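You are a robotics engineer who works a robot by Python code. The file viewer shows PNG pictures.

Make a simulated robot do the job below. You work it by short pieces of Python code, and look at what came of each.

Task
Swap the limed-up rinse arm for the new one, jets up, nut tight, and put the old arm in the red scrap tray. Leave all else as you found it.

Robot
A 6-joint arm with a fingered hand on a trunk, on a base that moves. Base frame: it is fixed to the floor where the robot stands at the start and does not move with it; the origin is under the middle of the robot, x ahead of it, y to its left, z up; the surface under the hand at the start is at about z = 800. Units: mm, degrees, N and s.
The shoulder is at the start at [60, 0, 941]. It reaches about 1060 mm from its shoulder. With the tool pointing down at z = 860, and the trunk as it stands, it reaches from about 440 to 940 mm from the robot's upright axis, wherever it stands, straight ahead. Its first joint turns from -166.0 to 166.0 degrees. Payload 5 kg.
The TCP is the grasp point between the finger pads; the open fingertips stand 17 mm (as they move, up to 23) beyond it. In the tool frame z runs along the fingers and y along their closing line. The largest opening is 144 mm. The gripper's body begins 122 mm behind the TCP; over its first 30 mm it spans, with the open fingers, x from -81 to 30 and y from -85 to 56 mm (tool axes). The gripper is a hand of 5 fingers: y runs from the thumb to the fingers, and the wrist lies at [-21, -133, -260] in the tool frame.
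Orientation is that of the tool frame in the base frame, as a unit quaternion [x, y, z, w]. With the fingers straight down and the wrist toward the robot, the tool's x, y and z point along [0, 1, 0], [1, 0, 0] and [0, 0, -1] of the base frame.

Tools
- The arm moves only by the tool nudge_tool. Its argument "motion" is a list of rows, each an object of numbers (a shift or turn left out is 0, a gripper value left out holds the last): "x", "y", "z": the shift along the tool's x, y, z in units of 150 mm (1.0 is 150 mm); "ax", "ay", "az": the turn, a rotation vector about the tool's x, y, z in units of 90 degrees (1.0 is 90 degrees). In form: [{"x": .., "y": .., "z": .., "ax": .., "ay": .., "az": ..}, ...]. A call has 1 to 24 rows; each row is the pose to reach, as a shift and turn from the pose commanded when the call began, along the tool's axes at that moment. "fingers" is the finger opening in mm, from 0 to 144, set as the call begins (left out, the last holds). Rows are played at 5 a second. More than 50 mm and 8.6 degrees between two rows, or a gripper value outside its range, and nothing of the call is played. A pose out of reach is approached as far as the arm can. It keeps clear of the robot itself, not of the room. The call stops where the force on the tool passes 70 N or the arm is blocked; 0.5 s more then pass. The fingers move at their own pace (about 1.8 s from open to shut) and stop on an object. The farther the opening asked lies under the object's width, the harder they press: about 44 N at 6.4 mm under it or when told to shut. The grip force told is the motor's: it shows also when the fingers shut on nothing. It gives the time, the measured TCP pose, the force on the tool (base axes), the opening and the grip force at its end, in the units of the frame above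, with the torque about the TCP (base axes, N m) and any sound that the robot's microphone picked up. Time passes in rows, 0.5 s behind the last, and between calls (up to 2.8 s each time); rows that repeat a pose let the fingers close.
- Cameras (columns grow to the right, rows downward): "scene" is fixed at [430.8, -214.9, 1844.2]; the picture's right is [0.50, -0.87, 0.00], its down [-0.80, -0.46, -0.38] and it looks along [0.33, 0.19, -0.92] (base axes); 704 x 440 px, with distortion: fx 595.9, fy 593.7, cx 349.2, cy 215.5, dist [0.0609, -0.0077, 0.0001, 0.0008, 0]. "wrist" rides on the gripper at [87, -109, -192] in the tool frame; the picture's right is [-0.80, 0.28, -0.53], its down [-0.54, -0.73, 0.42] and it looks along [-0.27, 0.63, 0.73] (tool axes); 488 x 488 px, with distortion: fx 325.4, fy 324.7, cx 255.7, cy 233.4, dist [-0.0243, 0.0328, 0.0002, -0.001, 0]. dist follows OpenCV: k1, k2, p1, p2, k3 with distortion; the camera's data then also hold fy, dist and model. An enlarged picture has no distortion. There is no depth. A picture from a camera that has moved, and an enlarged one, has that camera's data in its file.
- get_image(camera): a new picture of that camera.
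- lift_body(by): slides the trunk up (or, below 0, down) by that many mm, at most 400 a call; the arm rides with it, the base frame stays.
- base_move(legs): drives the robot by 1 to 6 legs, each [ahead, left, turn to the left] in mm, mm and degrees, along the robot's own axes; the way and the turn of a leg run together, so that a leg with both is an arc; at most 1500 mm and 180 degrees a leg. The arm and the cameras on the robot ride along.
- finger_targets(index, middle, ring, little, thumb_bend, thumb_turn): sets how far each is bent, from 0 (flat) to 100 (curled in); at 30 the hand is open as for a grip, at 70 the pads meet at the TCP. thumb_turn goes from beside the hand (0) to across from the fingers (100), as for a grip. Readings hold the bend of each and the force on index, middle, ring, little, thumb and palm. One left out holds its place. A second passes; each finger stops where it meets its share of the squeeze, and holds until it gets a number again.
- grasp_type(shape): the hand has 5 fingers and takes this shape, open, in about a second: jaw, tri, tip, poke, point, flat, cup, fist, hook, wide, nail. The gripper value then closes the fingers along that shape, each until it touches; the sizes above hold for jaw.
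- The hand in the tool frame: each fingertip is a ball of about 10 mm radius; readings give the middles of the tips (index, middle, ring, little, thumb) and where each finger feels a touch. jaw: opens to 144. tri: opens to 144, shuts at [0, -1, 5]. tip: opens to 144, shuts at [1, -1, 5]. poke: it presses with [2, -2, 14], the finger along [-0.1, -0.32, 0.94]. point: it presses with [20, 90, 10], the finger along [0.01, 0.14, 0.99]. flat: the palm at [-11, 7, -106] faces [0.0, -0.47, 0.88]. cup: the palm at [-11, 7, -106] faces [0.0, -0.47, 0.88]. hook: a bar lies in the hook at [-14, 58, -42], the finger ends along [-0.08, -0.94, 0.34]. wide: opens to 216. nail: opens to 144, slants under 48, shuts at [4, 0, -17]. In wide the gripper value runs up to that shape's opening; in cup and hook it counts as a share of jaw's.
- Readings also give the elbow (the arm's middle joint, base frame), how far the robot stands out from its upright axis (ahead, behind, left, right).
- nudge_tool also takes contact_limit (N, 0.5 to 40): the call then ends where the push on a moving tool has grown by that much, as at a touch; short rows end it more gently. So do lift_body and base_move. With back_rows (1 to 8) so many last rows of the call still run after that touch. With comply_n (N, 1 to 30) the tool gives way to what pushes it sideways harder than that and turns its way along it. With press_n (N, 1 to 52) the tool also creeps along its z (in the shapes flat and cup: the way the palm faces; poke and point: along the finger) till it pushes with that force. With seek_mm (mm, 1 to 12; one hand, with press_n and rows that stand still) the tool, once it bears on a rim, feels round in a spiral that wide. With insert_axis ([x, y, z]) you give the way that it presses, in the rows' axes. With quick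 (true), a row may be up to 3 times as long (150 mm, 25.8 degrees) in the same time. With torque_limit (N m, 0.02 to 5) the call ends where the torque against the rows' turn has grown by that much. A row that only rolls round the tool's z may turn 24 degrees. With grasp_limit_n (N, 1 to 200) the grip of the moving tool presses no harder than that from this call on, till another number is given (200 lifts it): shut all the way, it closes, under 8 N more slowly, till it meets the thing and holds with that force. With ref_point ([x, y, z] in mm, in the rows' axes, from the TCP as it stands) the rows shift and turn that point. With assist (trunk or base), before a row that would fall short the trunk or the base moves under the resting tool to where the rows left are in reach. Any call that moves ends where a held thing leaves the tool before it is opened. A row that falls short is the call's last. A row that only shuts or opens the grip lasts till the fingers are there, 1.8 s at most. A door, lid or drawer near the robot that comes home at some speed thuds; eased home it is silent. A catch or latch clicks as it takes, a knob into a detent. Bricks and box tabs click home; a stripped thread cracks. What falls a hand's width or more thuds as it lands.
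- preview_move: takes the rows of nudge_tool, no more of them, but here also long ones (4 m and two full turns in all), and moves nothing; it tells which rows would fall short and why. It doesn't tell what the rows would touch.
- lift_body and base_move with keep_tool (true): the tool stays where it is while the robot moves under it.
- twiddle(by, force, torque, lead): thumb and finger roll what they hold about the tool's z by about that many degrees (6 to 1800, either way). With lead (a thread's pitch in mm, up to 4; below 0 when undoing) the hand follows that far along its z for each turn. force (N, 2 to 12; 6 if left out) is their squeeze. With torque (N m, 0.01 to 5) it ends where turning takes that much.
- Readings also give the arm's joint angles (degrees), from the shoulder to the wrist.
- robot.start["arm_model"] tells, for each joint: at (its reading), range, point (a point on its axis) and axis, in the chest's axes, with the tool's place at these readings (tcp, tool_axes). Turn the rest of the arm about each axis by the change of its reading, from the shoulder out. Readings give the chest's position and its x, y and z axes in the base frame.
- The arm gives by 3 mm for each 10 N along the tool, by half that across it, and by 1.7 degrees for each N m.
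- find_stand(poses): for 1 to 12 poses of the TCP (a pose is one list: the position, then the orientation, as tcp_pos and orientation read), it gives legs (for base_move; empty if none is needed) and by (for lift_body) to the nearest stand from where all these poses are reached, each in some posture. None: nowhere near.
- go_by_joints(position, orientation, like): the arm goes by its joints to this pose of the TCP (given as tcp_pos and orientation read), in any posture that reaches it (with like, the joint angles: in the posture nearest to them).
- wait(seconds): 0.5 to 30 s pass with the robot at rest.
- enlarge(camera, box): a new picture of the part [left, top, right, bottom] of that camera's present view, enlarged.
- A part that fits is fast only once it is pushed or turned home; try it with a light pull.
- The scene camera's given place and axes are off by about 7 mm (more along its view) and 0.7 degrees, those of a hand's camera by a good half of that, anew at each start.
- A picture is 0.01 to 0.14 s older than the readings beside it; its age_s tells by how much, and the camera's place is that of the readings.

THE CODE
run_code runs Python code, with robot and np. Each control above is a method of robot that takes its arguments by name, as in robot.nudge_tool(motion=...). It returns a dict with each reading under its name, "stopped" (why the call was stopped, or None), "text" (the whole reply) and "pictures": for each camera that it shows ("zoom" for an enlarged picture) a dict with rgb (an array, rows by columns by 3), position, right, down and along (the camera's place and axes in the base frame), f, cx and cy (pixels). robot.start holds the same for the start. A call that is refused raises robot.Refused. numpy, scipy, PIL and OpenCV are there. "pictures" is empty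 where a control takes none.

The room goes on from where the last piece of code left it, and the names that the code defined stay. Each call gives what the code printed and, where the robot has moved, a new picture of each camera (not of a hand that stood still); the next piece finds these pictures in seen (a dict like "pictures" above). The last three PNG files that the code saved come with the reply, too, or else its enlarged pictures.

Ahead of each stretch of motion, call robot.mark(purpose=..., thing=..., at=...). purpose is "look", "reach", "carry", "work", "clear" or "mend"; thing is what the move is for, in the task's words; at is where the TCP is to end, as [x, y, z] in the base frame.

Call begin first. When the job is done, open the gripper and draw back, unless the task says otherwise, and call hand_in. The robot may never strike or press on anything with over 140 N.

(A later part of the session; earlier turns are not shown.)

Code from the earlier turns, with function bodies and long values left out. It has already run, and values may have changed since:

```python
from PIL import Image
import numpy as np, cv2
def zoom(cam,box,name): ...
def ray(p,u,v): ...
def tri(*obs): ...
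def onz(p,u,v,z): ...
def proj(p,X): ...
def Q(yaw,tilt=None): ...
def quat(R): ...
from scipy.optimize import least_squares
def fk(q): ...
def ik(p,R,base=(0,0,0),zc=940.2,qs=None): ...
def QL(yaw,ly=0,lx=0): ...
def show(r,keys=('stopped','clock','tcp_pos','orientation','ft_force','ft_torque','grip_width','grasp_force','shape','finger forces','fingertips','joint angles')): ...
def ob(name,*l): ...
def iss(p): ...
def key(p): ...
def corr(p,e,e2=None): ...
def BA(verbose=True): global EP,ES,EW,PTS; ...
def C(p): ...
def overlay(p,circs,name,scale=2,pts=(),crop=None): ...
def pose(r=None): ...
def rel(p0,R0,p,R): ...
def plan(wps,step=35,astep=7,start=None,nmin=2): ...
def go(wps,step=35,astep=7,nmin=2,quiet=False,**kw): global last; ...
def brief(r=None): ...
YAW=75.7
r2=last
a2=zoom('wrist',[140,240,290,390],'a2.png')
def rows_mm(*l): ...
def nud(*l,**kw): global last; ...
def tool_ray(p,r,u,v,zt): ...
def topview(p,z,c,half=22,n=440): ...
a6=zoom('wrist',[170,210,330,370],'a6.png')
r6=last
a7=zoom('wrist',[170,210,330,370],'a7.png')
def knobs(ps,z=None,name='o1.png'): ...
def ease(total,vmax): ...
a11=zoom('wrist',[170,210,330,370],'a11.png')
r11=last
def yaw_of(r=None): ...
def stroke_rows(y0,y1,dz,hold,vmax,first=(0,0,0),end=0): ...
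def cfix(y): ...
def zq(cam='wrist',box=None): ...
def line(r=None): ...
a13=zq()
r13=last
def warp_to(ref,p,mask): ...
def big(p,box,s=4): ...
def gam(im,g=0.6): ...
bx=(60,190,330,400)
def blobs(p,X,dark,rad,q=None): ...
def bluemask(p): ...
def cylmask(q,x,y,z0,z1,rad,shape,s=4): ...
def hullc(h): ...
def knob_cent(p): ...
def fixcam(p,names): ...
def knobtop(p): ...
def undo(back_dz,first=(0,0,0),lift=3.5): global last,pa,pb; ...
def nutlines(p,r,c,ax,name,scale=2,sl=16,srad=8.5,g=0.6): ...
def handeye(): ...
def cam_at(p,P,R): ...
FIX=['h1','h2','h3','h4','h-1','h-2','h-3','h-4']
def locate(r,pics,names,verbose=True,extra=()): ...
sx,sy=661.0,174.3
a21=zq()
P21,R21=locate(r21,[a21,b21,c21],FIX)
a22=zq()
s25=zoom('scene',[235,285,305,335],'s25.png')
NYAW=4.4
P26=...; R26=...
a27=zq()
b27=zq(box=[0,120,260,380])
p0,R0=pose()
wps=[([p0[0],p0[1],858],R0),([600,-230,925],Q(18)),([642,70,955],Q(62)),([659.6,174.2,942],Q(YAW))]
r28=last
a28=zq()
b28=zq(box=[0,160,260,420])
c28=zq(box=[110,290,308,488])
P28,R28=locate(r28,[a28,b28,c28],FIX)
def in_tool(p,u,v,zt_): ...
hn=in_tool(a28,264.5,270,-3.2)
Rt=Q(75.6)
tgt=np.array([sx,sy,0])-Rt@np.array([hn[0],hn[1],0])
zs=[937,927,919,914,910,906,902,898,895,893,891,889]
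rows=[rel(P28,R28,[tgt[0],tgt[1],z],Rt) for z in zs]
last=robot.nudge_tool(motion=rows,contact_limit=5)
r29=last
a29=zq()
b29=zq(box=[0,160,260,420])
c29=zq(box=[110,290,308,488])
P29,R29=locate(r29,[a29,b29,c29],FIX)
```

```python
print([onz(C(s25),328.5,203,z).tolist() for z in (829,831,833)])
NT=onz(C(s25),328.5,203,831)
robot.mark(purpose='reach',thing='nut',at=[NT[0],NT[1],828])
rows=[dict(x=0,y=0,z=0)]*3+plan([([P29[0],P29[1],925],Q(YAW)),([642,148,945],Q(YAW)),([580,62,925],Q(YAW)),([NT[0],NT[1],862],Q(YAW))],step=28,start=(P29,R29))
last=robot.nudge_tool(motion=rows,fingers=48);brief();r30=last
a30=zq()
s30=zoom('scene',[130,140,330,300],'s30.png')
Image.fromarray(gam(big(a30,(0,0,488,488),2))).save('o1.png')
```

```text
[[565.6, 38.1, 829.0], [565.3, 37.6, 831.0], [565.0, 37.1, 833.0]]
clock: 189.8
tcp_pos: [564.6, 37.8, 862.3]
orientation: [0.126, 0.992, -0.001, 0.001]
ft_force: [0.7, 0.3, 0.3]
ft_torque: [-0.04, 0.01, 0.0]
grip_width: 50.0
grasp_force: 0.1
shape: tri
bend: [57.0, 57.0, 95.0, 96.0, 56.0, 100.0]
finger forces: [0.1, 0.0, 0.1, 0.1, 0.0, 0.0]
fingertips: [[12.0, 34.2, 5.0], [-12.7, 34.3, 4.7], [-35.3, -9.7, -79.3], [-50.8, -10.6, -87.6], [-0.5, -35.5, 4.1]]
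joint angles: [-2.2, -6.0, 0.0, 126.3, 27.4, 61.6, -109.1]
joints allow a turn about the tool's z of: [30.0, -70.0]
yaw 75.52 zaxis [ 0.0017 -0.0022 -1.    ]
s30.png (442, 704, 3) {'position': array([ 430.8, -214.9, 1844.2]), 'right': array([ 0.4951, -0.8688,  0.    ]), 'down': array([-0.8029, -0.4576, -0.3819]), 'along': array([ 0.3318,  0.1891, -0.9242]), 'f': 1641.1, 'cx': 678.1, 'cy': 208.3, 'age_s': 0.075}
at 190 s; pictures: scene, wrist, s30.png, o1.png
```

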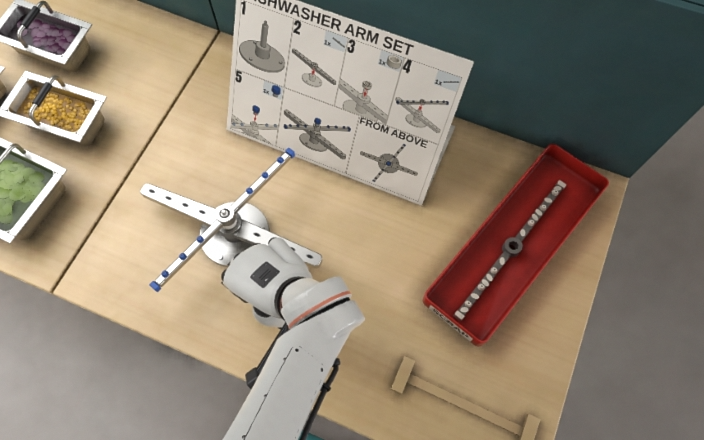

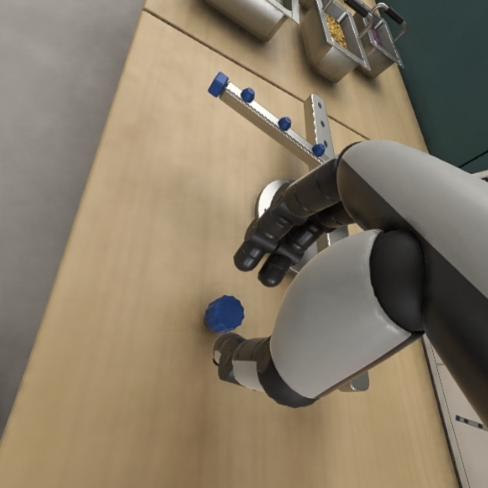

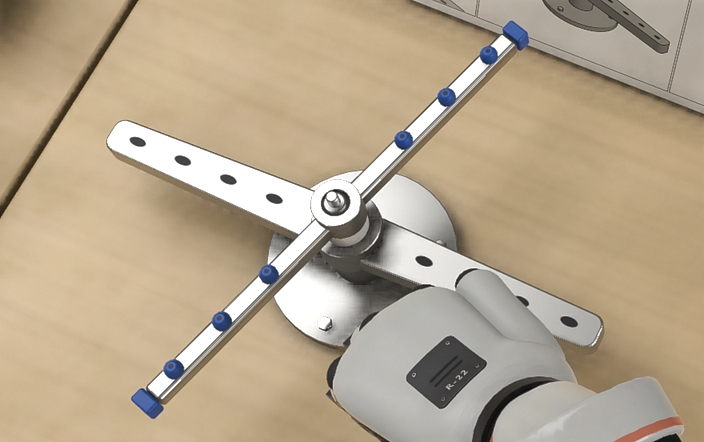

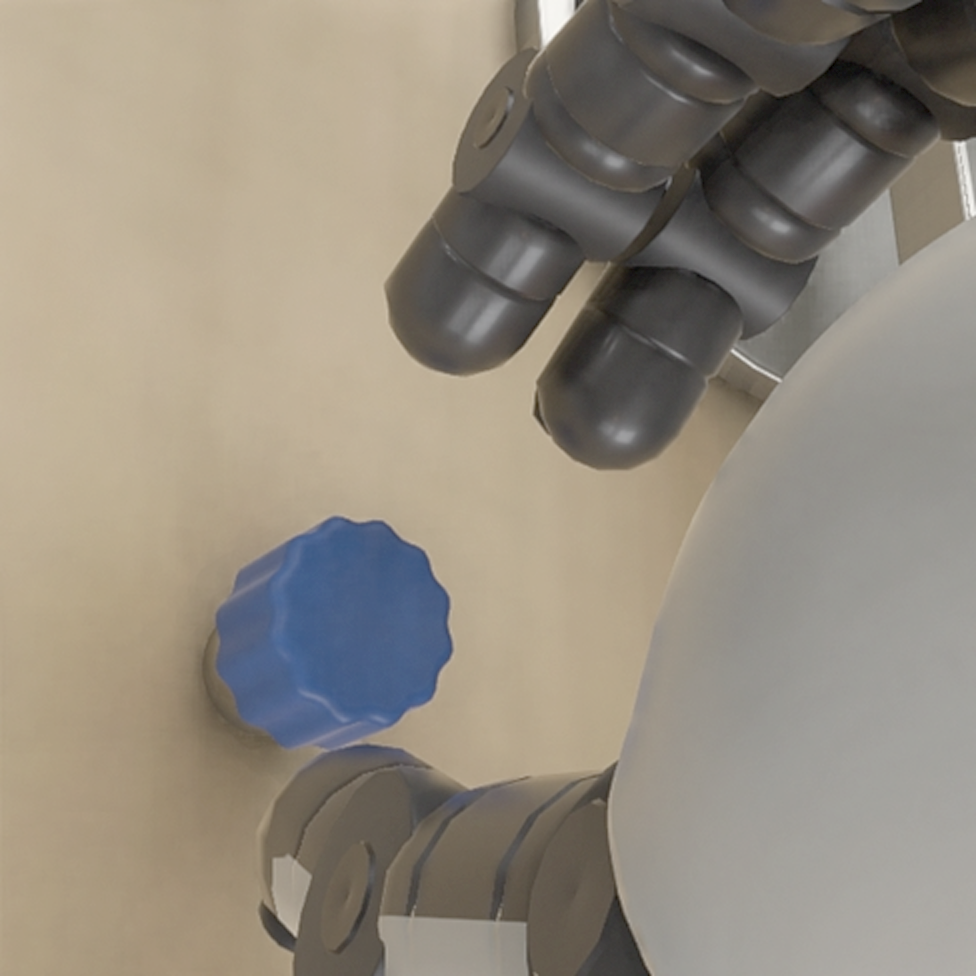

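```python
P30,R30=pose()
print(tri((cam_at(a30,P30,R30),181.5,309.5),(C(s25),328.5,203)))
for z_ in (30,32,34): print(in_tool(a30,181.5,309.5,z_))
k=in_tool(a30,181.5,309.5,32)
d=np.array([k[0]+0.8,k[1]-0.3,35.0]);print(d)
last=robot.nudge_tool(motion=rows_mm(d*[.5,.5,.25],d*[1,1,.65],d*[1,1,.9],d),fingers=44,contact_limit=5);line()
a31=zq();print(knob_cent(a31),knob_cent(a13))
Image.fromarray(gam(np.hstack([a13['rgb'],a31['rgb']]))).save('o1.png')
```

```text
(array([566. ,  39. , 825.7]), [0.1, 0.1])
[ 1.60331324 -1.56076802 30.        ]
[ 0.83945476 -0.59410147 32.        ]
[ 0.07559629  0.37256509 34.        ]
[ 1.63945476 -0.89410147 35.        ]
t 191.6 tcp [564.4, 36.9, 827.5] yaw 75.4 F [-0.2, 0.1, 0.4] T [0.0, 0.02, 0.02] w 46.1 ff [0.0, 0.0, 0.1, 0.0, 0.1, 0.0] stopped None
(array([241.50075161, 276.33698824]), np.int32(11309)) (array([240.41493391, 287.50900518]), np.int32(12937))
at 192 s; pictures: scene, wrist, o1.png
```

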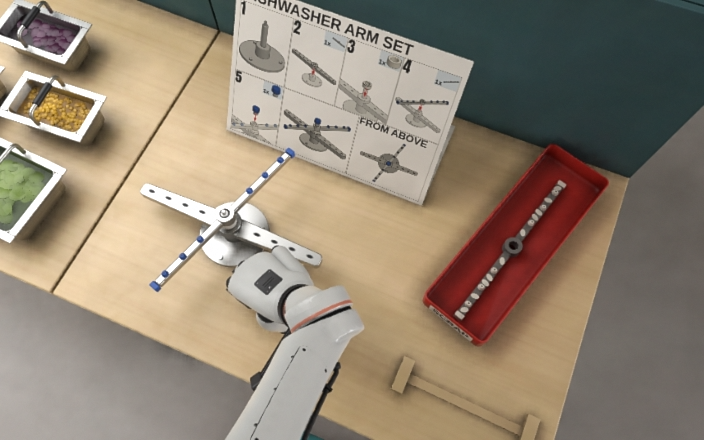

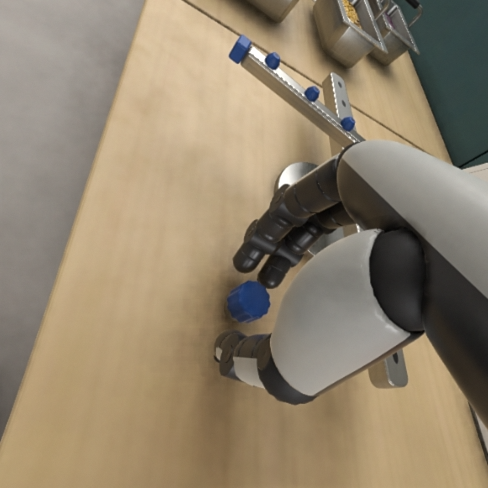

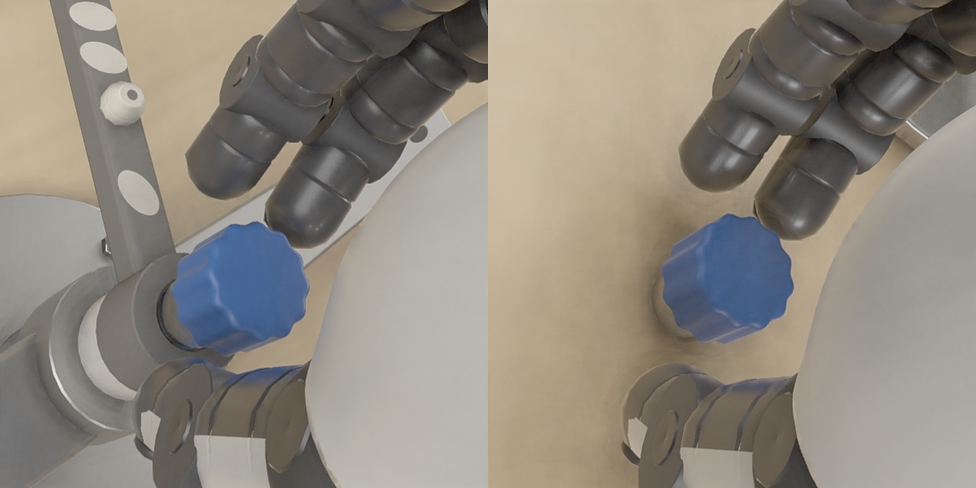

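```python
r31=last;P31,R31=pose()
def sil_fit(p,x0=(0,0,0)):
    q=cam_at(p,np.zeros(3),np.eye(3))
    a=cv2.GaussianBlur(np.ascontiguousarray(p['rgb']),(0,0),0.7).astype(float)
    m=((a[...,2]-a[...,0])>0.12*a[...,2]+3).astype(np.uint8);m=cv2.morphologyEx(m,cv2.MORPH_OPEN,np.ones((7,7),np.uint8))
    n,lab,st,cen=cv2.connectedComponentsWithStats(m);i=1+np.argmax(st[1:,4])
    cn=cv2.findContours((lab==i).astype(np.uint8),cv2.RETR_EXTERNAL,cv2.CHAIN_APPROX_NONE)[0][0][:,0].astype(float)[::3]
    def f(x):
        h=cylmask(q,x[0],x[1],x[2],x[2]+15,13.3,None)
        return np.array([cv2.pointPolygonTest(h,(float(u),float(v)),True) for u,v in cn])
    s=least_squares(f,np.array(x0,float)+100,diff_step=1e-3,loss='soft_l1') if False else least_squares(lambda y:f(y-100),np.array(x0,float)+100,diff_step=1e-3,loss='soft_l1')
    return (s.x-100).round(2),np.std(s.fun).round(2)
for nm,p,r,z0 in [('a2',a2,r2,41),('a6',a6,r6,0),('a11',a11,r11,-4),('a13',a13,r13,-4),('a30',a30,r30,35),('a31',a31,r31,0)]:
    x,e=sil_fit(p,(0,0,z0));P,R=pose(r);print(nm,x,e,(P+R@x).round(1))
print(tri((cam_at(a30,P30,R30),181.5,309.5),(cam_at(a31,P31,R31),257,269),(C(s25),328.5,203)))
for z_ in (-1,1,3): print(in_tool(a31,257,269,z_))
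```

```text
a2 [ 1.11 -4.93 37.81] 1.31 [658.3 173.1 934.5]
a6 [ 2.31 -2.81 -5.52] 1.26 [658.6 175.8 935.1]
a11 [ 1.07 -0.1  -7.5 ] 1.35 [659.8 177.  935.1]
a13 [ 1.2  -3.48 -6.31] 1.78 [660.9 177.1 934.1]
a30 [-0.68  1.46 36.82] 1.2 [565.7  39.  825.5]
a31 [-1.36  2.88  1.5 ] 2.01 [566.4  39.3 826. ]
(array([565.7,  38.7, 827.2]), [0.4, 0.4, 0.2])
[-0.38513945  1.64149101 -1.        ]
[-1.29702399  2.80282714  1.        ]
[-2.20890852  3.96416327  3.        ]
at 192 s; pictures: none, as the robot has not moved
```

```python
nud((-0.5,2.2,4.2),*[(-0.5,2.2,4.2)]*7,fingers=0,grasp_limit_n=9)
a32=zq();r32=last
Image.fromarray(gam(np.hstack([a7['rgb'],a32['rgb']]))).save('o1.png')
```

```text
clock: 193.7
tcp_pos: [563.9, 38.7, 823.7]
orientation: [0.127, 0.992, -0.001, 0.001]
ft_force: [0.6, 0.7, 1.3]
mean force: [0.07, 0.1, 0.31]
ft_torque: [-0.02, -0.03, -0.01]
grip_width: 18.6
grasp_force: 5.5
shape: tri
bend: [66.0, 65.0, 97.0, 98.0, 64.0, 100.0]
finger forces: [1.2, 3.5, 0.1, 0.1, 4.7, 0.1]
fingertips: [[12.1, 17.3, 5.4], [-11.9, 19.7, 5.5], [-35.3, -10.4, -82.7], [-50.5, -11.2, -91.9], [0.8, -23.5, 4.0]]
touch: [[7.4, 9.7, 5.9], [-6.6, 11.9, 5.3], -, -, [0.7, -13.0, 5.0]]
joint angles: [-2.3, -2.7, 0.0, 129.0, 32.6, 56.5, -113.0]
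joints allow a turn about the tool's z of: [30.0, -70.0]
yaw 75.41 zaxis [ 0.0017 -0.0022 -1.    ]
at 194 s; pictures: scene, wrist, o1.png
```

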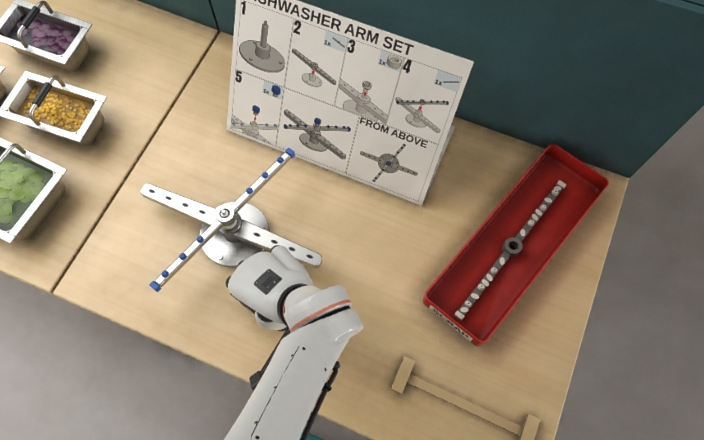

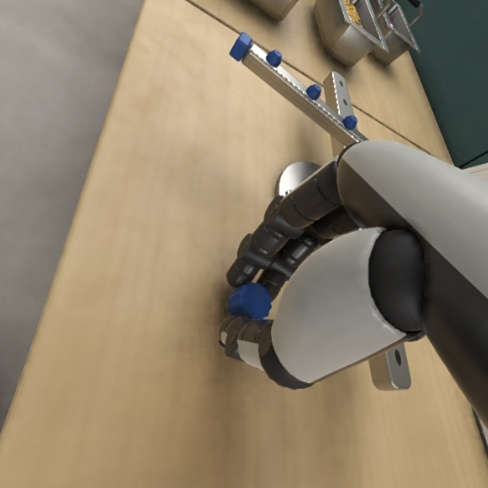

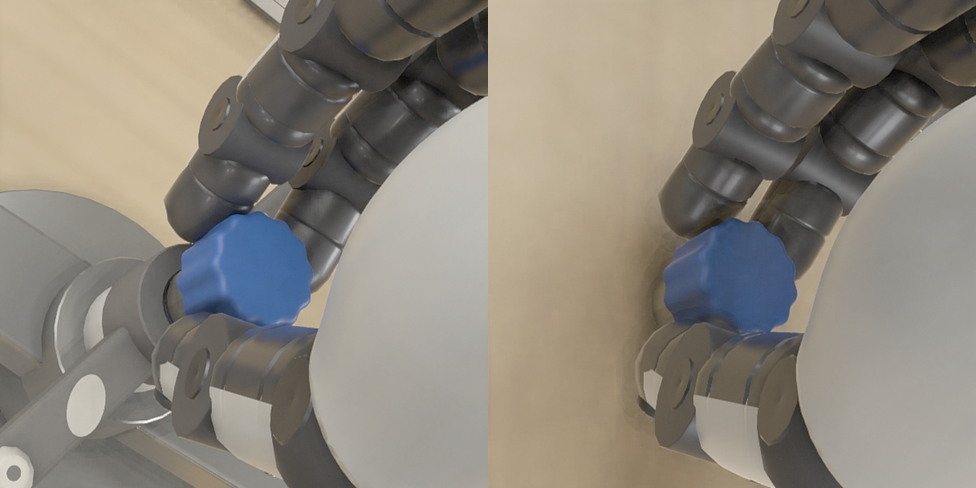

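```python
p0,R0=pose()
robot.mark(purpose='carry',thing='nut',at=[sx,sy,934])
go([([p0[0],p0[1],862],R0),([590,75,942],Q(88)),([645,152,962],Q(113)),([sx,sy,955],Q(120))],step=24,astep=6,fingers=0,grasp_limit_n=10);r33=last
a33=zq();b33=zq(box=[20,250,258,488]);c33=zq(box=[100,130,300,330])
P33,R33=locate(r33,[a33,b33,c33],FIX)
s33=zoom('scene',[180,175,270,240],'s33.png')
a33b=zoom('wrist',[200,260,290,350],'a33b.png')
Image.fromarray(gam(np.hstack([a32['rgb'],a33['rgb'],b33['rgb']]))).save('o1.png')
```

```text
13 rows
clock: 196.8
tcp_pos: [661.3, 176.1, 954.0]
orientation: [-0.261, 0.965, 0.0, -0.003]
ft_force: [-1.0, -0.2, 0.3]
ft_torque: [0.05, 0.0, 0.01]
grip_width: 17.2
grasp_force: 7.3
shape: tri
bend: [66.0, 66.0, 100.0, 100.0, 64.0, 100.0]
finger forces: [3.8, 5.7, 0.0, 0.0, 9.0, 0.0]
fingertips: [[11.9, 15.9, 6.6], [-13.4, 17.3, 6.5], [-35.4, -6.6, -93.0], [-52.4, -7.1, -99.9], [0.3, -21.8, 4.1]]
touch: [[6.7, 9.5, 5.8], [-8.0, 11.5, 6.8], -, -, [0.3, -12.8, 5.9]]
joint angles: [-15.1, 27.5, 0.0, 70.9, 2.2, 107.6, -136.3]
joints allow a turn about the tool's z of: [220.0, -20.0]
yaw 120.27 zaxis [-0.0058 -0.0016 -1.    ]
TCP [661.84 175.7  954.36] d [ 0.54 -0.4   0.36 -0.03 -0.04 -0.16] zaxis [-0.0052 -0.0021 -1.    ] yaw 120.11 ['h1', 'h2', 'h3'] res 0.5
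s33.png (442, 704, 3) {'position': array([ 430.8, -214.9, 1844.2]), 'right': array([ 0.4951, -0.8688,  0.    ]), 'down': array([-0.8029, -0.4576, -0.3819]), 'along': array([ 0.3318,  0.1891, -0.9242]), 'f': 4035.0, 'cx': 1190.3, 'cy': 274.9, 'age_s': 0.117}
a33b.png (488, 488, 3) {'position': array([ 641.3,   37.8, 1144.7]), 'right': array([0.5484, 0.6471, 0.5296]), 'down': array([ 0.8315, -0.3551, -0.4271]), 'along': array([-0.0883,  0.6747, -0.7329]), 'f': 1754.8, 'cx': 301.3, 'cy': -144.1, 'age_s': 0.031}
at 197 s; pictures: scene, wrist, s33.png, a33b.png, o1.png
```

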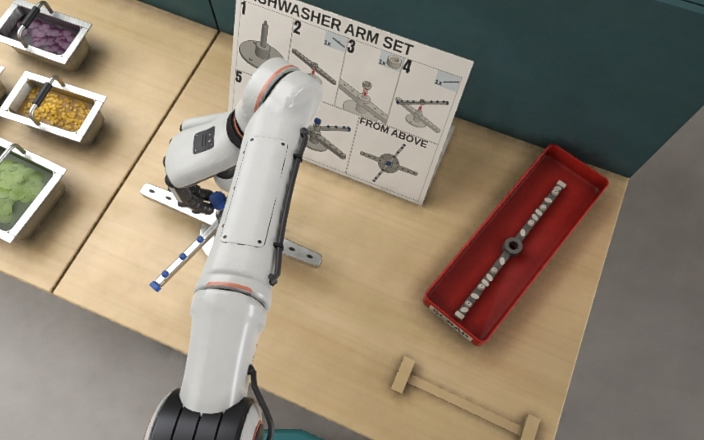

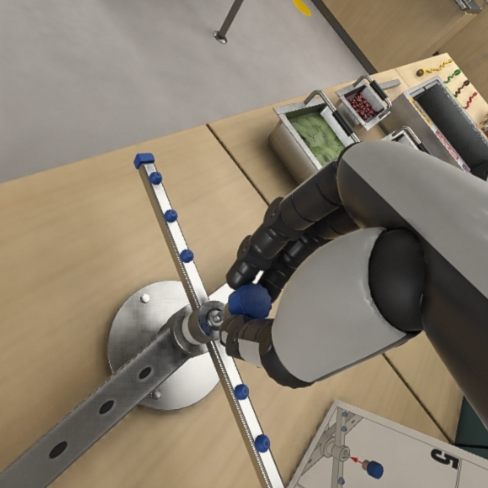

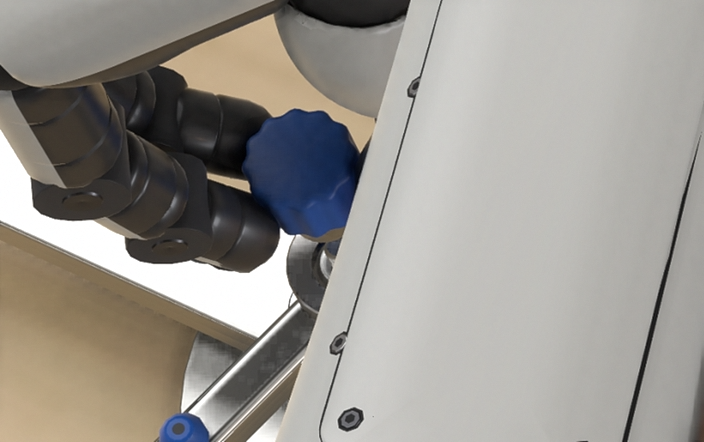

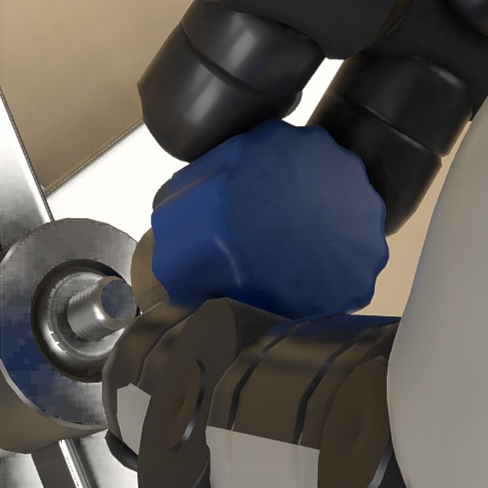

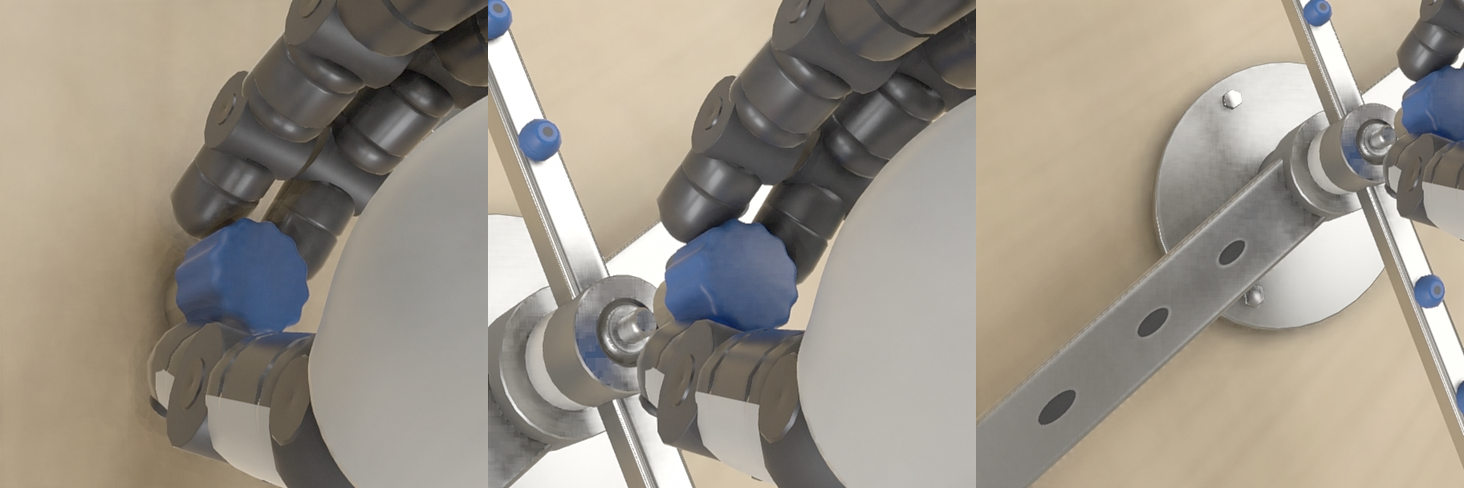

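```python
q=cam_at(a33b,P33,R33)
kt,e=tri((q,303,221),(C(s33),299,162));print('knob top',kt,e,R33.T@(kt-P33))
print('stud',onz(q,118,298,909.6))
def ov2(p,q,circs,scale=2,g=0.6):
    im=gam(cv2.resize(np.ascontiguousarray(p['rgb']),None,fx=scale,fy=scale,interpolation=cv2.INTER_CUBIC),g)
    cols=[(255,0,0),(0,255,0),(255,255,0),(0,255,255),(255,0,255),(255,128,0),(255,255,255)]
    for i,(x,y,z,rad) in enumerate(circs):
        for t in np.linspace(0,2*np.pi,60,endpoint=False):
            u=(proj(q,[x+rad*np.cos(t),y+rad*np.sin(t),z])+.5)*scale-.5;cv2.circle(im,(int(round(u[0])),int(round(u[1]))),1,cols[i%7],-1)
    return im
cs=[(kt[0],kt[1],kt[2],13.3),(kt[0],kt[1],kt[2]-15,13.8),(kt[0],kt[1],kt[2]-29,8.5),(sx,sy,909.6,3.3),(sx,sy,897,16)]
Image.fromarray(ov2(a33b,q,cs)).save('o1.png')
Image.fromarray(ov2(s33,C(s33),cs)[100:700,400:900]).save('o2.png')
```

```text
knob top [662.9 175.4 957.7] [0.3, 0.3] [-0.74467749 -0.78991179 -3.34827741]
stud [660.8 174.8 909.6]
at 197 s; pictures: o1.png, o2.png
```

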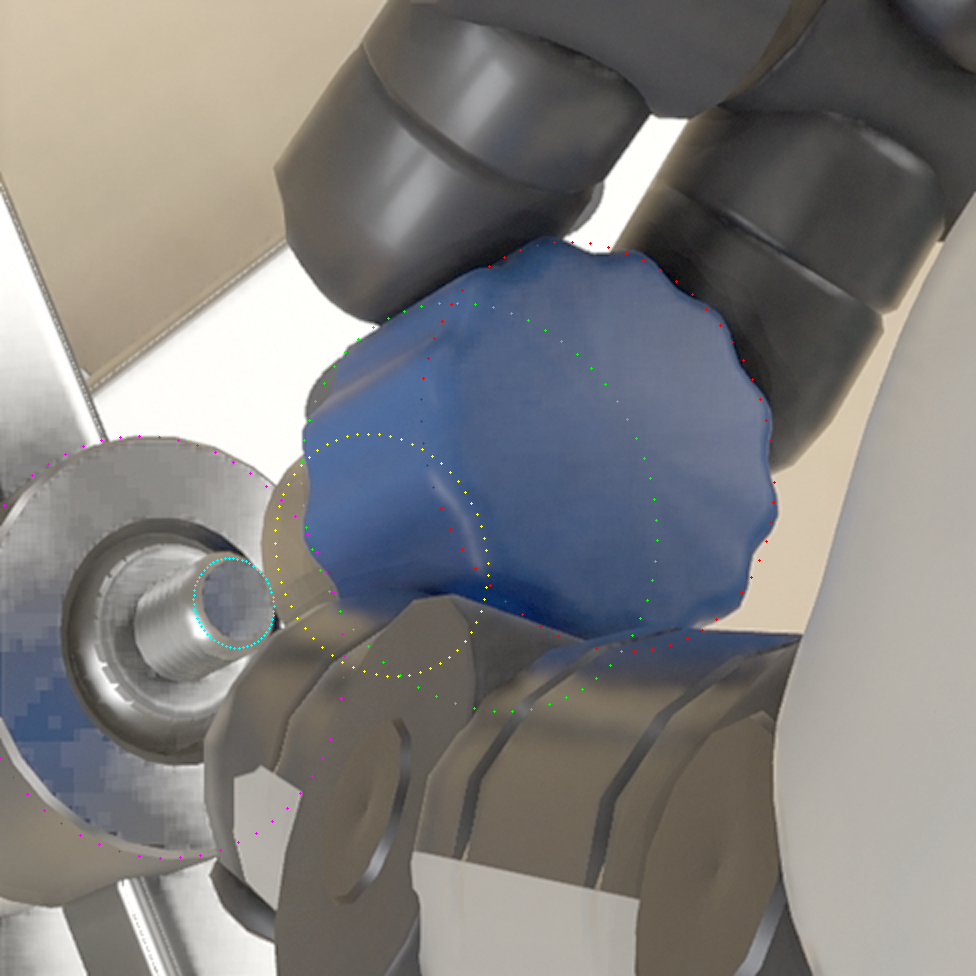

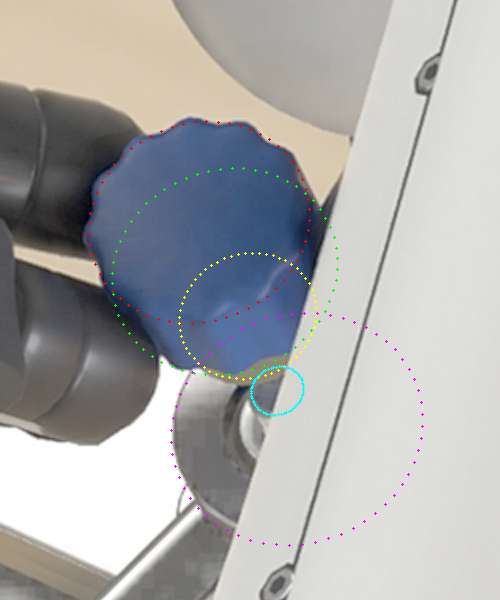

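```python
Rt=Q(120)
tg=P33+np.array([660.9-662.7,174.6-175.4,0])
rows=[rel(P33,R33,[tg[0],tg[1],z],Rt) for z in (950,945,941,938,936,934,932,930,928)]
last=robot.nudge_tool(motion=rows,contact_limit=2.5);brief();r34=last
a34=zq();b34=zq(box=[20,250,258,488])
P34,R34=locate(r34,[a34,b34],FIX)
s34=zoom('scene',[180,175,270,240],'s34.png')
a34b=zoom('wrist',[200,260,290,350],'a34b.png')
```

```text
clock: 198.7
tcp_pos: [659.5, 175.8, 934.9]
orientation: [-0.261, 0.965, 0.001, 0.001]
ft_force: [-2.0, -3.1, -0.7]
ft_torque: [0.0, -0.01, -0.03]
grip_width: 17.0
grasp_force: 8.4
shape: tri
bend: [66.0, 66.0, 100.0, 100.0, 64.0, 100.0]
finger forces: [3.5, 4.1, 0.0, 0.0, 6.8, 0.1]
fingertips: [[13.2, 16.3, 6.7], [-12.1, 16.2, 4.4], [-35.4, -6.6, -93.0], [-52.4, -7.1, -99.9], [0.3, -21.8, 4.1]]
touch: [[7.6, 9.2, 5.8], [-7.6, 11.2, 5.3], -, -, [-0.1, -13.8, 5.1]]
joint angles: [-15.0, 27.1, 0.0, 74.2, 4.1, 104.0, -136.5]
joints allow a turn about the tool's z of: [220.0, -30.0]
stopped in row 7: the force on the tool changed by as much as was asked; the commanded pose now lies on the row's line, as far along as the tool got
yaw 120.27 zaxis [ 0.0014  0.0025 -1.    ]
TCP [660.15 174.49 935.09] d [ 0.65 -1.31  0.19 -0.05 -0.03 -0.25] zaxis [ 0.002   0.0016 -1.    ] yaw 120.02 ['h1', 'h2', 'h3'] res 0.5
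s34.png (442, 704, 3) {'position': array([ 430.8, -214.9, 1844.2]), 'right': array([ 0.4951, -0.8688,  0.    ]), 'down': array([-0.8029, -0.4576, -0.3819]), 'along': array([ 0.3318,  0.1891, -0.9242]), 'f': 4035.0, 'cx': 1190.3, 'cy': 274.9, 'age_s': 0.073}
a34b.png (488, 488, 3) {'position': array([ 638.2,   35.7, 1125.4]), 'right': array([0.5466, 0.6435, 0.5358]), 'down': array([ 0.8333, -0.3549, -0.4238]), 'along': array([-0.0825,  0.6782, -0.7303]), 'f': 1754.8, 'cx': 301.3, 'cy': -144.1, 'age_s': 0.054}
at 199 s; pictures: scene, wrist, s34.png, a34b.png
```

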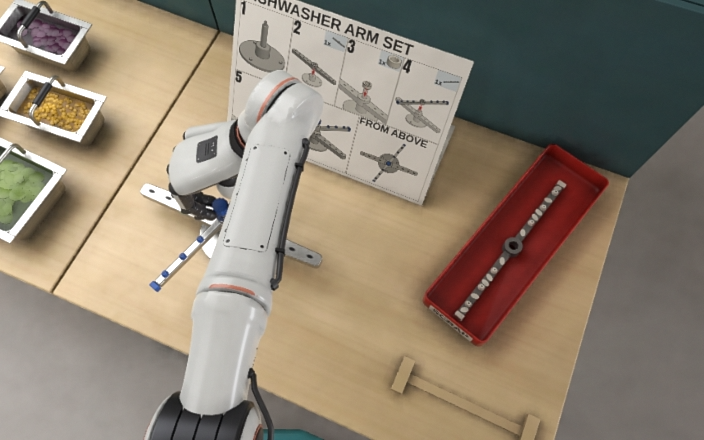

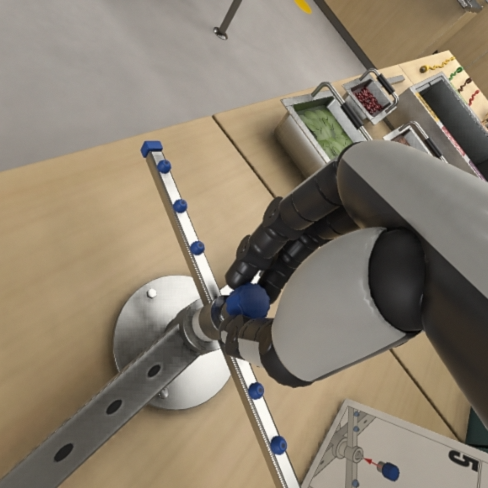

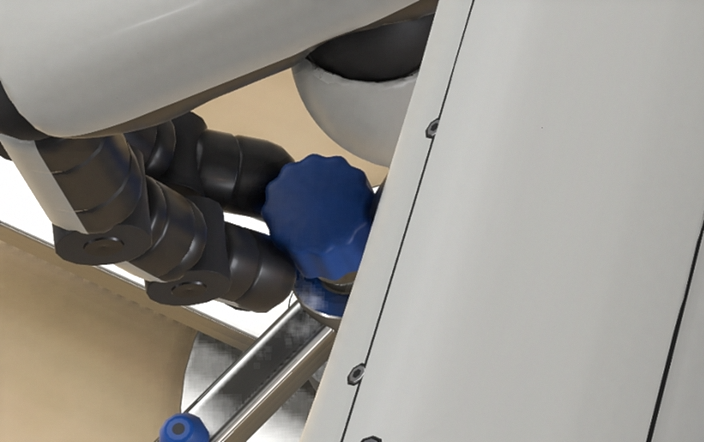

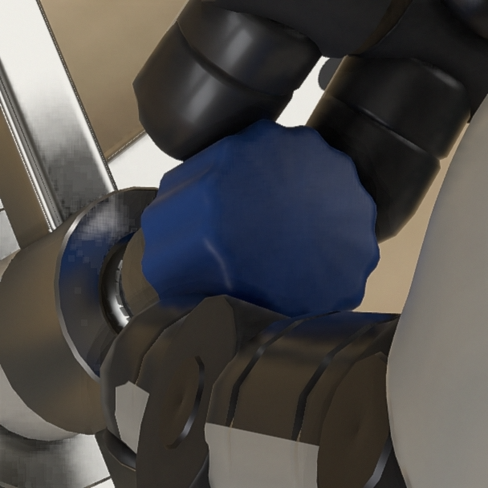

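```python
q=cam_at(a34b,P34,R34)
kt,e=tri((q,294.5,221),(C(s34),317,207));print('knob top',kt,e,R34.T@(kt-P34))
cs=[(sx,sy,kt[2],13.3),(sx,sy,kt[2]-15,13.8),(sx,sy,kt[2]-29,9),(sx,sy,897,16)]
Image.fromarray(ov2(a34b,q,cs)).save('o1.png')
Image.fromarray(ov2(s34,C(s34),cs)[200:750,400:900]).save('o2.png')
```

```text
knob top [660.3 173.3 937.9] [0.5, 0.5] [ 0.45281123 -1.10389953 -2.80907283]
at 199 s; pictures: o1.png, o2.png
```

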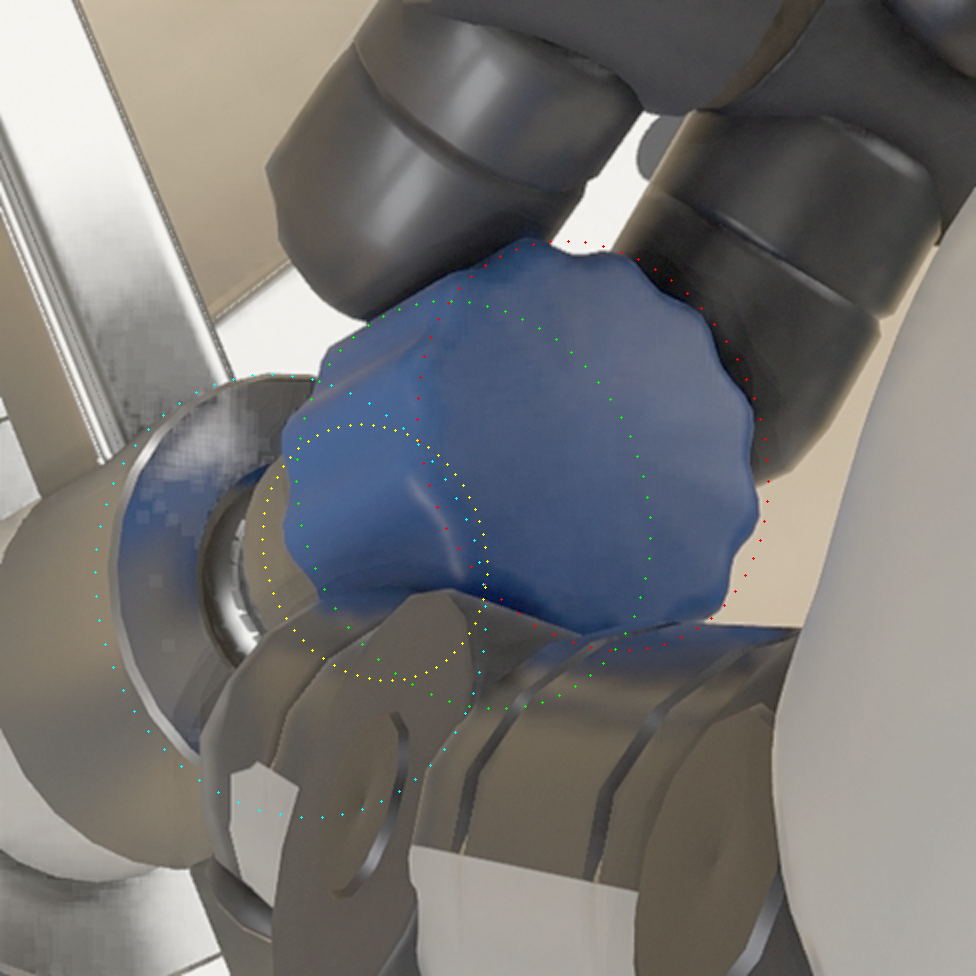

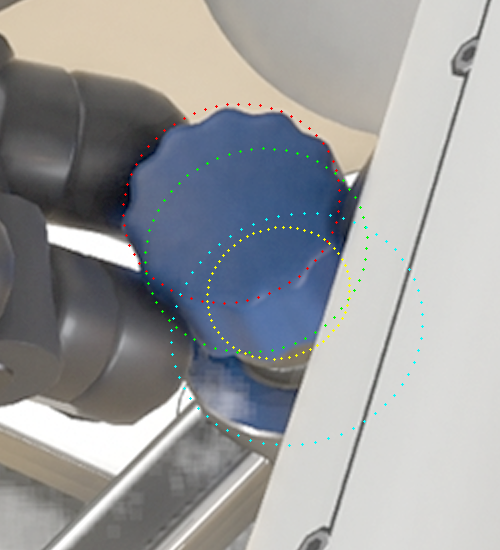

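```python
robot.mark(purpose='work',thing='nut',at=[sx,sy,928])
last=robot.nudge_tool(motion=stroke_rows(120,-54,-1.2,1,14,first=(-0.5,-0.8,-1.5),end=2),torque_limit=0.15);line()
a35=zq();r35=last;b35=zq(box=[20,250,258,488])
P35,R35=locate(r35,[a35,b35],FIX)
Image.fromarray(gam(np.hstack([big(a13,bx,2),big(pa,bx,2),big(a35,bx,2)]))).save('o1.png')
```

```text
t 202.4 tcp [661.5, 174.0, 933.1] yaw -53.9 F [-3.76, -1.23, 3.78] T [0.01, 0.01, 0.04] w 17.2 ff [3.4, 6.1, 0.0, 0.0, 9.6, 0.1] stopped None
   touch [[6.8, 8.5, 5.6], [-8.2, 9.4, 5.4], None, None, [0.0, -14.5, 4.0]]
TCP [661.74 173.71 933.48] d [ 0.24 -0.29  0.38 -0.01 -0.01 -0.15] zaxis [ 0.0022  0.0068 -1.    ] yaw -54.04 ['h-1', 'h-2', 'h-3'] res 0.3
at 202 s; pictures: scene, wrist, o1.png
```

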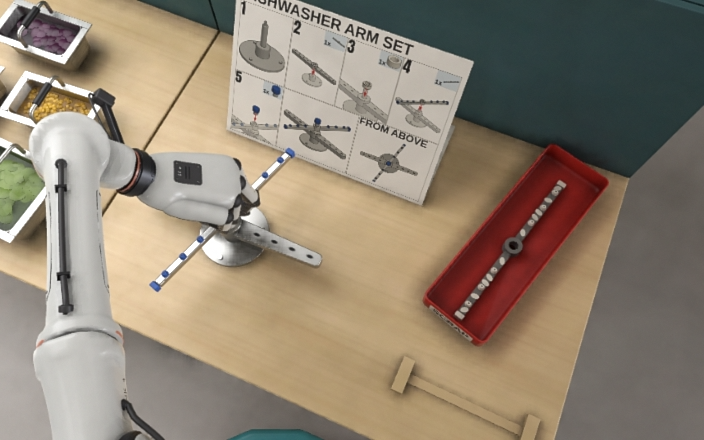

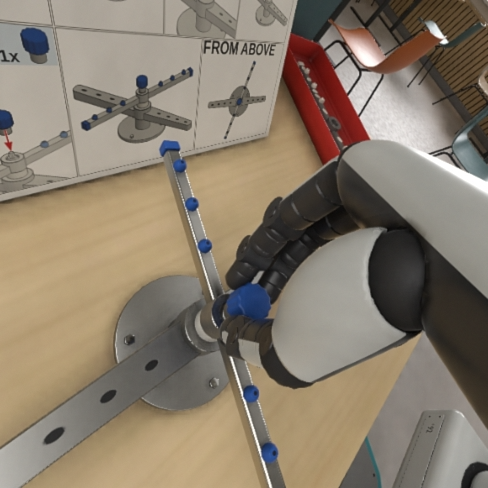

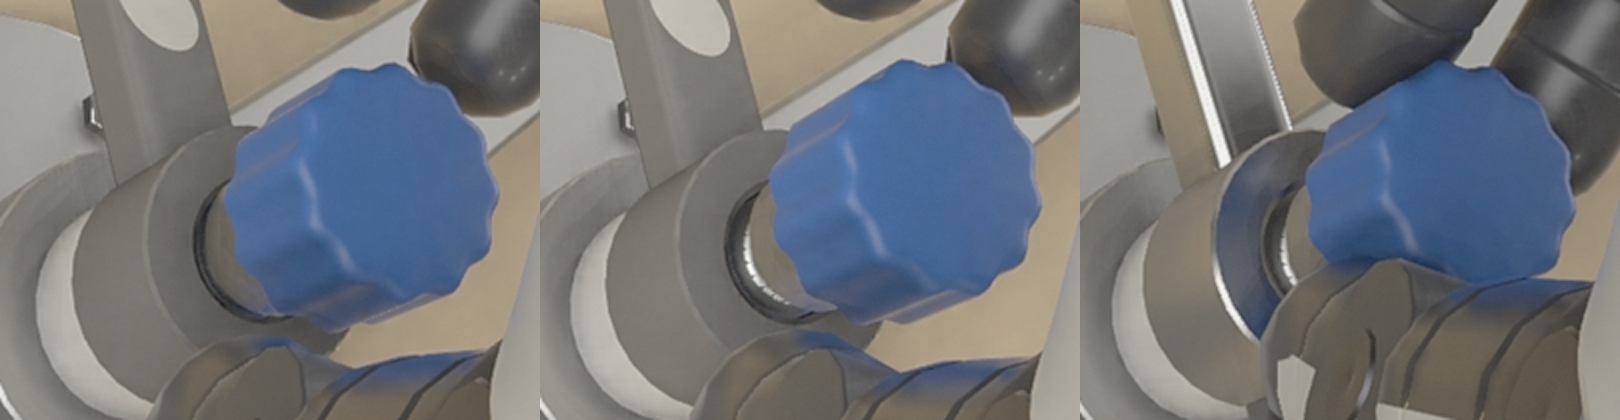

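```python
def cfix(y):
    return np.array([np.interp(y,[-54,10,35,126],[0.9,0.3,-0.2,-1.5]),np.interp(y,[-54,10,35,126],[-1.7,0,0.3,-1.8]),0])
def knobtop2(p,r,p2):
    P,R=locate(r,[p,p2],FIX,verbose=False);q=cam_at(p,P,R)
    m=bluemask(p);n,lab,st,cen=cv2.connectedComponentsWithStats(m);i=lab[275,262]
    ys,xs=np.nonzero(lab==i)
    dirs=[np.radians(a) for a in range(-60,21,5)]
    sup=np.array([(xs*np.cos(a)+ys*np.sin(a)).max() for a in dirs])
    def f(z):
        h=cylmask(q,sx,sy,z[0]-15,z[0],13.3,None)[:,0]
        return np.array([(h[:,0]*np.cos(a)+h[:,1]*np.sin(a)).max() for a in dirs])-sup
    s=least_squares(f,[933.],diff_step=1e-4)
    return round(float(s.x[0]),2),P.round(1)
def tighten(first=(0,0,0),dz=-0.6,back_dz=0,lim=0.12,y0=-54):
    global last,pa,pb,ra
    last=robot.nudge_tool(motion=stroke_rows(y0,120,back_dz,2,23,first=first),fingers=40);line();ra=last
    pa=zq();print('   top',knobtop2(pa,last,zq(box=[20,250,258,488])))
    last=robot.nudge_tool(motion=stroke_rows(120,-54,dz,5,16,end=2),fingers=5,grasp_limit_n=8,torque_limit=lim);line()
    pb=zq()
    Image.fromarray(gam(np.hstack([big(pa,bx,2),big(pb,bx,2)]))).save('o1.png')
nt=1
for k in range(2):
    tighten(first=(-0.6,-0.2,0) if k==0 else (0,0,0));nt+=1
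    if last['stopped']: break
print(nt)
```

```text
t 207.8 tcp [660.4, 175.1, 931.4] yaw 119.8 F [-0.8, 0.1, -0.1] T [0.03, 0.03, -0.01] w 41.5 ff [0.1, 0.0, 0.0, 0.0, 0.0, 0.1] stopped None
   top (939.47, array([659.9, 174.7, 931.9]))
t 212.8 tcp [660.7, 175.0, 931.5] yaw -53.5 F [-4.6, 1.19, -0.27] T [0.0, 0.02, 0.04] w 20.9 ff [2.0, 2.7, 0.1, 0.1, 7.0, 0.0] stopped None
   touch [[7.9, 12.3, 4.9], [-7.6, 11.8, 5.0], None, None, [-1.1, -13.4, 5.5]]
t 217.6 tcp [660.8, 173.6, 931.0] yaw 120.3 F [-0.3, 0.8, 0.5] T [0.0, -0.03, 0.0] w 41.4 ff [0.0, 0.0, 0.0, 0.0, 0.1, 0.0] stopped None
   top (937.8, array([660.5, 173.3, 931.4]))
t 222.5 tcp [661.5, 175.2, 931.9] yaw -54.1 F [-1.64, 2.46, -0.2] T [-0.02, 0.01, 0.03] w 18.0 ff [3.2, 2.6, 0.0, 0.0, 7.3, 0.0] stopped None
   touch [[7.2, 10.2, 5.4], [-8.1, 10.4, 4.8], None, None, [-0.2, -13.3, 4.1]]
3
at 223 s; pictures: scene, wrist, o1.png
```

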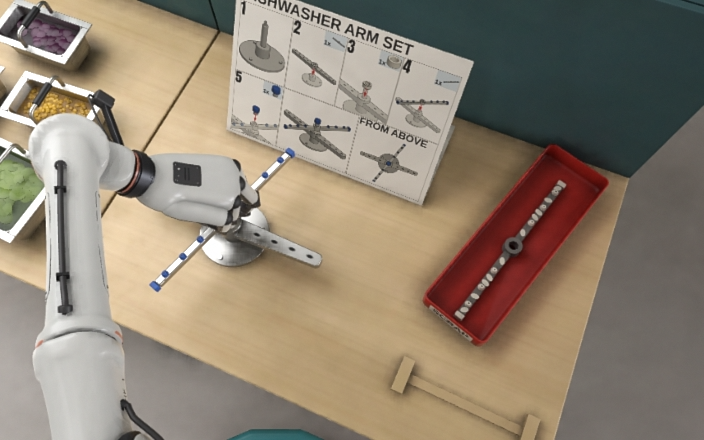

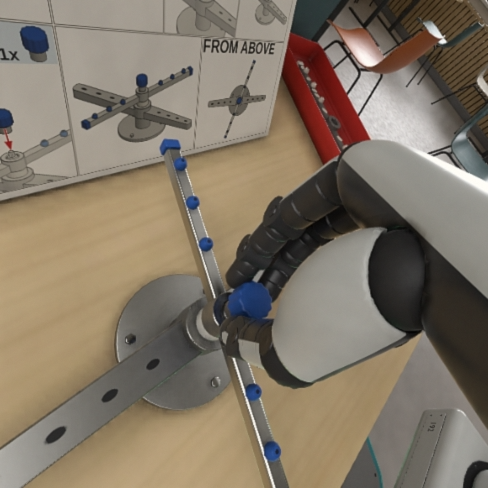

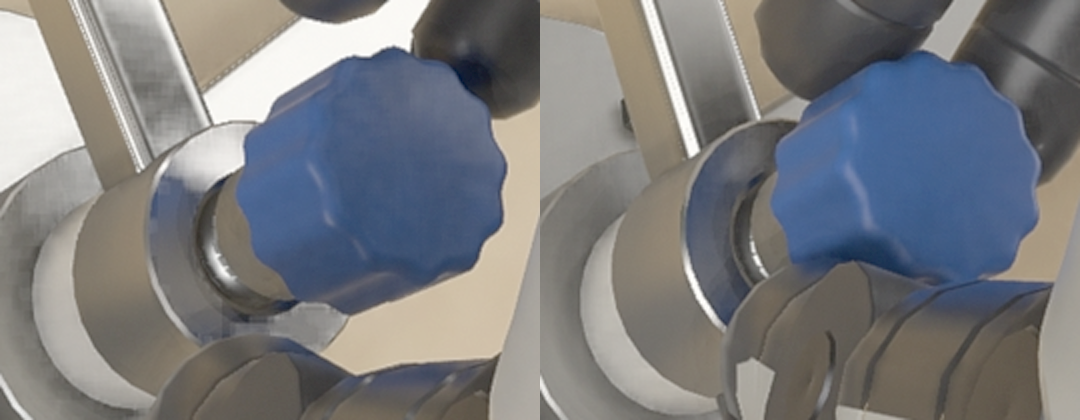

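```python
hist=[a35,pb]
for k in range(4):
    tighten(first=(-0.4,0.4,-0.3) if k==0 else (0,0,0));nt+=1;hist.append(pb)
    if last['stopped']: break
print(nt)
ims=[big(p,bx,2) for p in hist]
while len(ims)<6: ims.append(ims[-1]*0)
Image.fromarray(gam(np.vstack([np.hstack(ims[:3]),np.hstack(ims[3:6])]))).save('o1.png')
```

```text
t 227.1 tcp [658.2, 173.1, 930.6] yaw 120.0 F [-0.3, -0.2, -0.3] T [0.02, -0.06, 0.0] w 39.2 ff [0.0, 0.0, 0.0, 0.0, 0.1, 0.0] stopped None
   top (937.95, array([659.3, 174.3, 931. ]))
t 232.2 tcp [661.0, 174.0, 931.2] yaw -54.3 F [-2.55, 1.48, -0.01] T [0.03, 0.0, 0.01] w 19.9 ff [1.9, 2.0, 0.1, 0.0, 6.3, 0.0] stopped None
   touch [[7.7, 11.0, 5.2], [-7.2, 11.6, 5.2], None, None, [-0.5, -12.8, 4.2]]
t 236.5 tcp [659.3, 173.6, 930.1] yaw 120.1 F [-0.4, 0.1, 0.1] T [0.0, 0.01, 0.02] w 40.0 ff [0.1, 0.0, 0.0, 0.0, 0.0, 0.0] stopped None
   top (937.58, array([659.6, 174.1, 930.7]))
t 241.5 tcp [660.8, 175.3, 930.7] yaw -53.7 F [-1.07, 2.09, 0.03] T [-0.01, -0.02, 0.02] w 19.6 ff [3.2, 3.7, 0.1, 0.0, 7.8, 0.1] stopped None
   touch [[8.5, 11.1, 4.9], [-8.6, 11.6, 5.9], None, None, [-0.8, -13.2, 4.2]]
t 245.8 tcp [660.1, 174.0, 929.5] yaw 120.0 F [-0.3, -0.2, -0.6] T [0.0, -0.01, -0.01] w 40.9 ff [0.0, 0.0, 0.0, 0.0, 0.1, 0.1] stopped None
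   top (936.81, array([659.8, 174. , 929.7]))
t 250.7 tcp [660.2, 176.2, 929.7] yaw -53.6 F [0.58, 2.0, -0.09] T [-0.03, 0.0, -0.02] w 16.9 ff [4.2, 4.4, 0.0, 0.0, 8.2, 0.0] stopped None
   touch [[7.8, 11.0, 5.3], [-8.1, 11.0, 6.0], None, None, [-0.4, -13.8, 4.5]]
t 255.2 tcp [658.5, 174.8, 929.7] yaw 120.3 F [-0.1, 0.5, 0.6] T [-0.02, -0.04, 0.0] w 42.4 ff [0.1, 0.1, 0.1, 0.0, 0.0, 0.0] stopped None
   top (936.07, array([659.2, 173.5, 930.3]))
t 260.0 tcp [663.1, 173.2, 928.5] yaw -53.7 F [1.3, 1.84, 0.37] T [0.02, -0.01, 0.03] w 16.7 ff [4.5, 3.5, 0.0, 0.0, 6.7, 0.0] stopped None
   touch [[7.5, 9.7, 6.1], [-8.3, 11.1, 5.4], None, None, [-2.1, -14.0, 3.7]]
7
at 260 s; pictures: scene, wrist, o1.png
```

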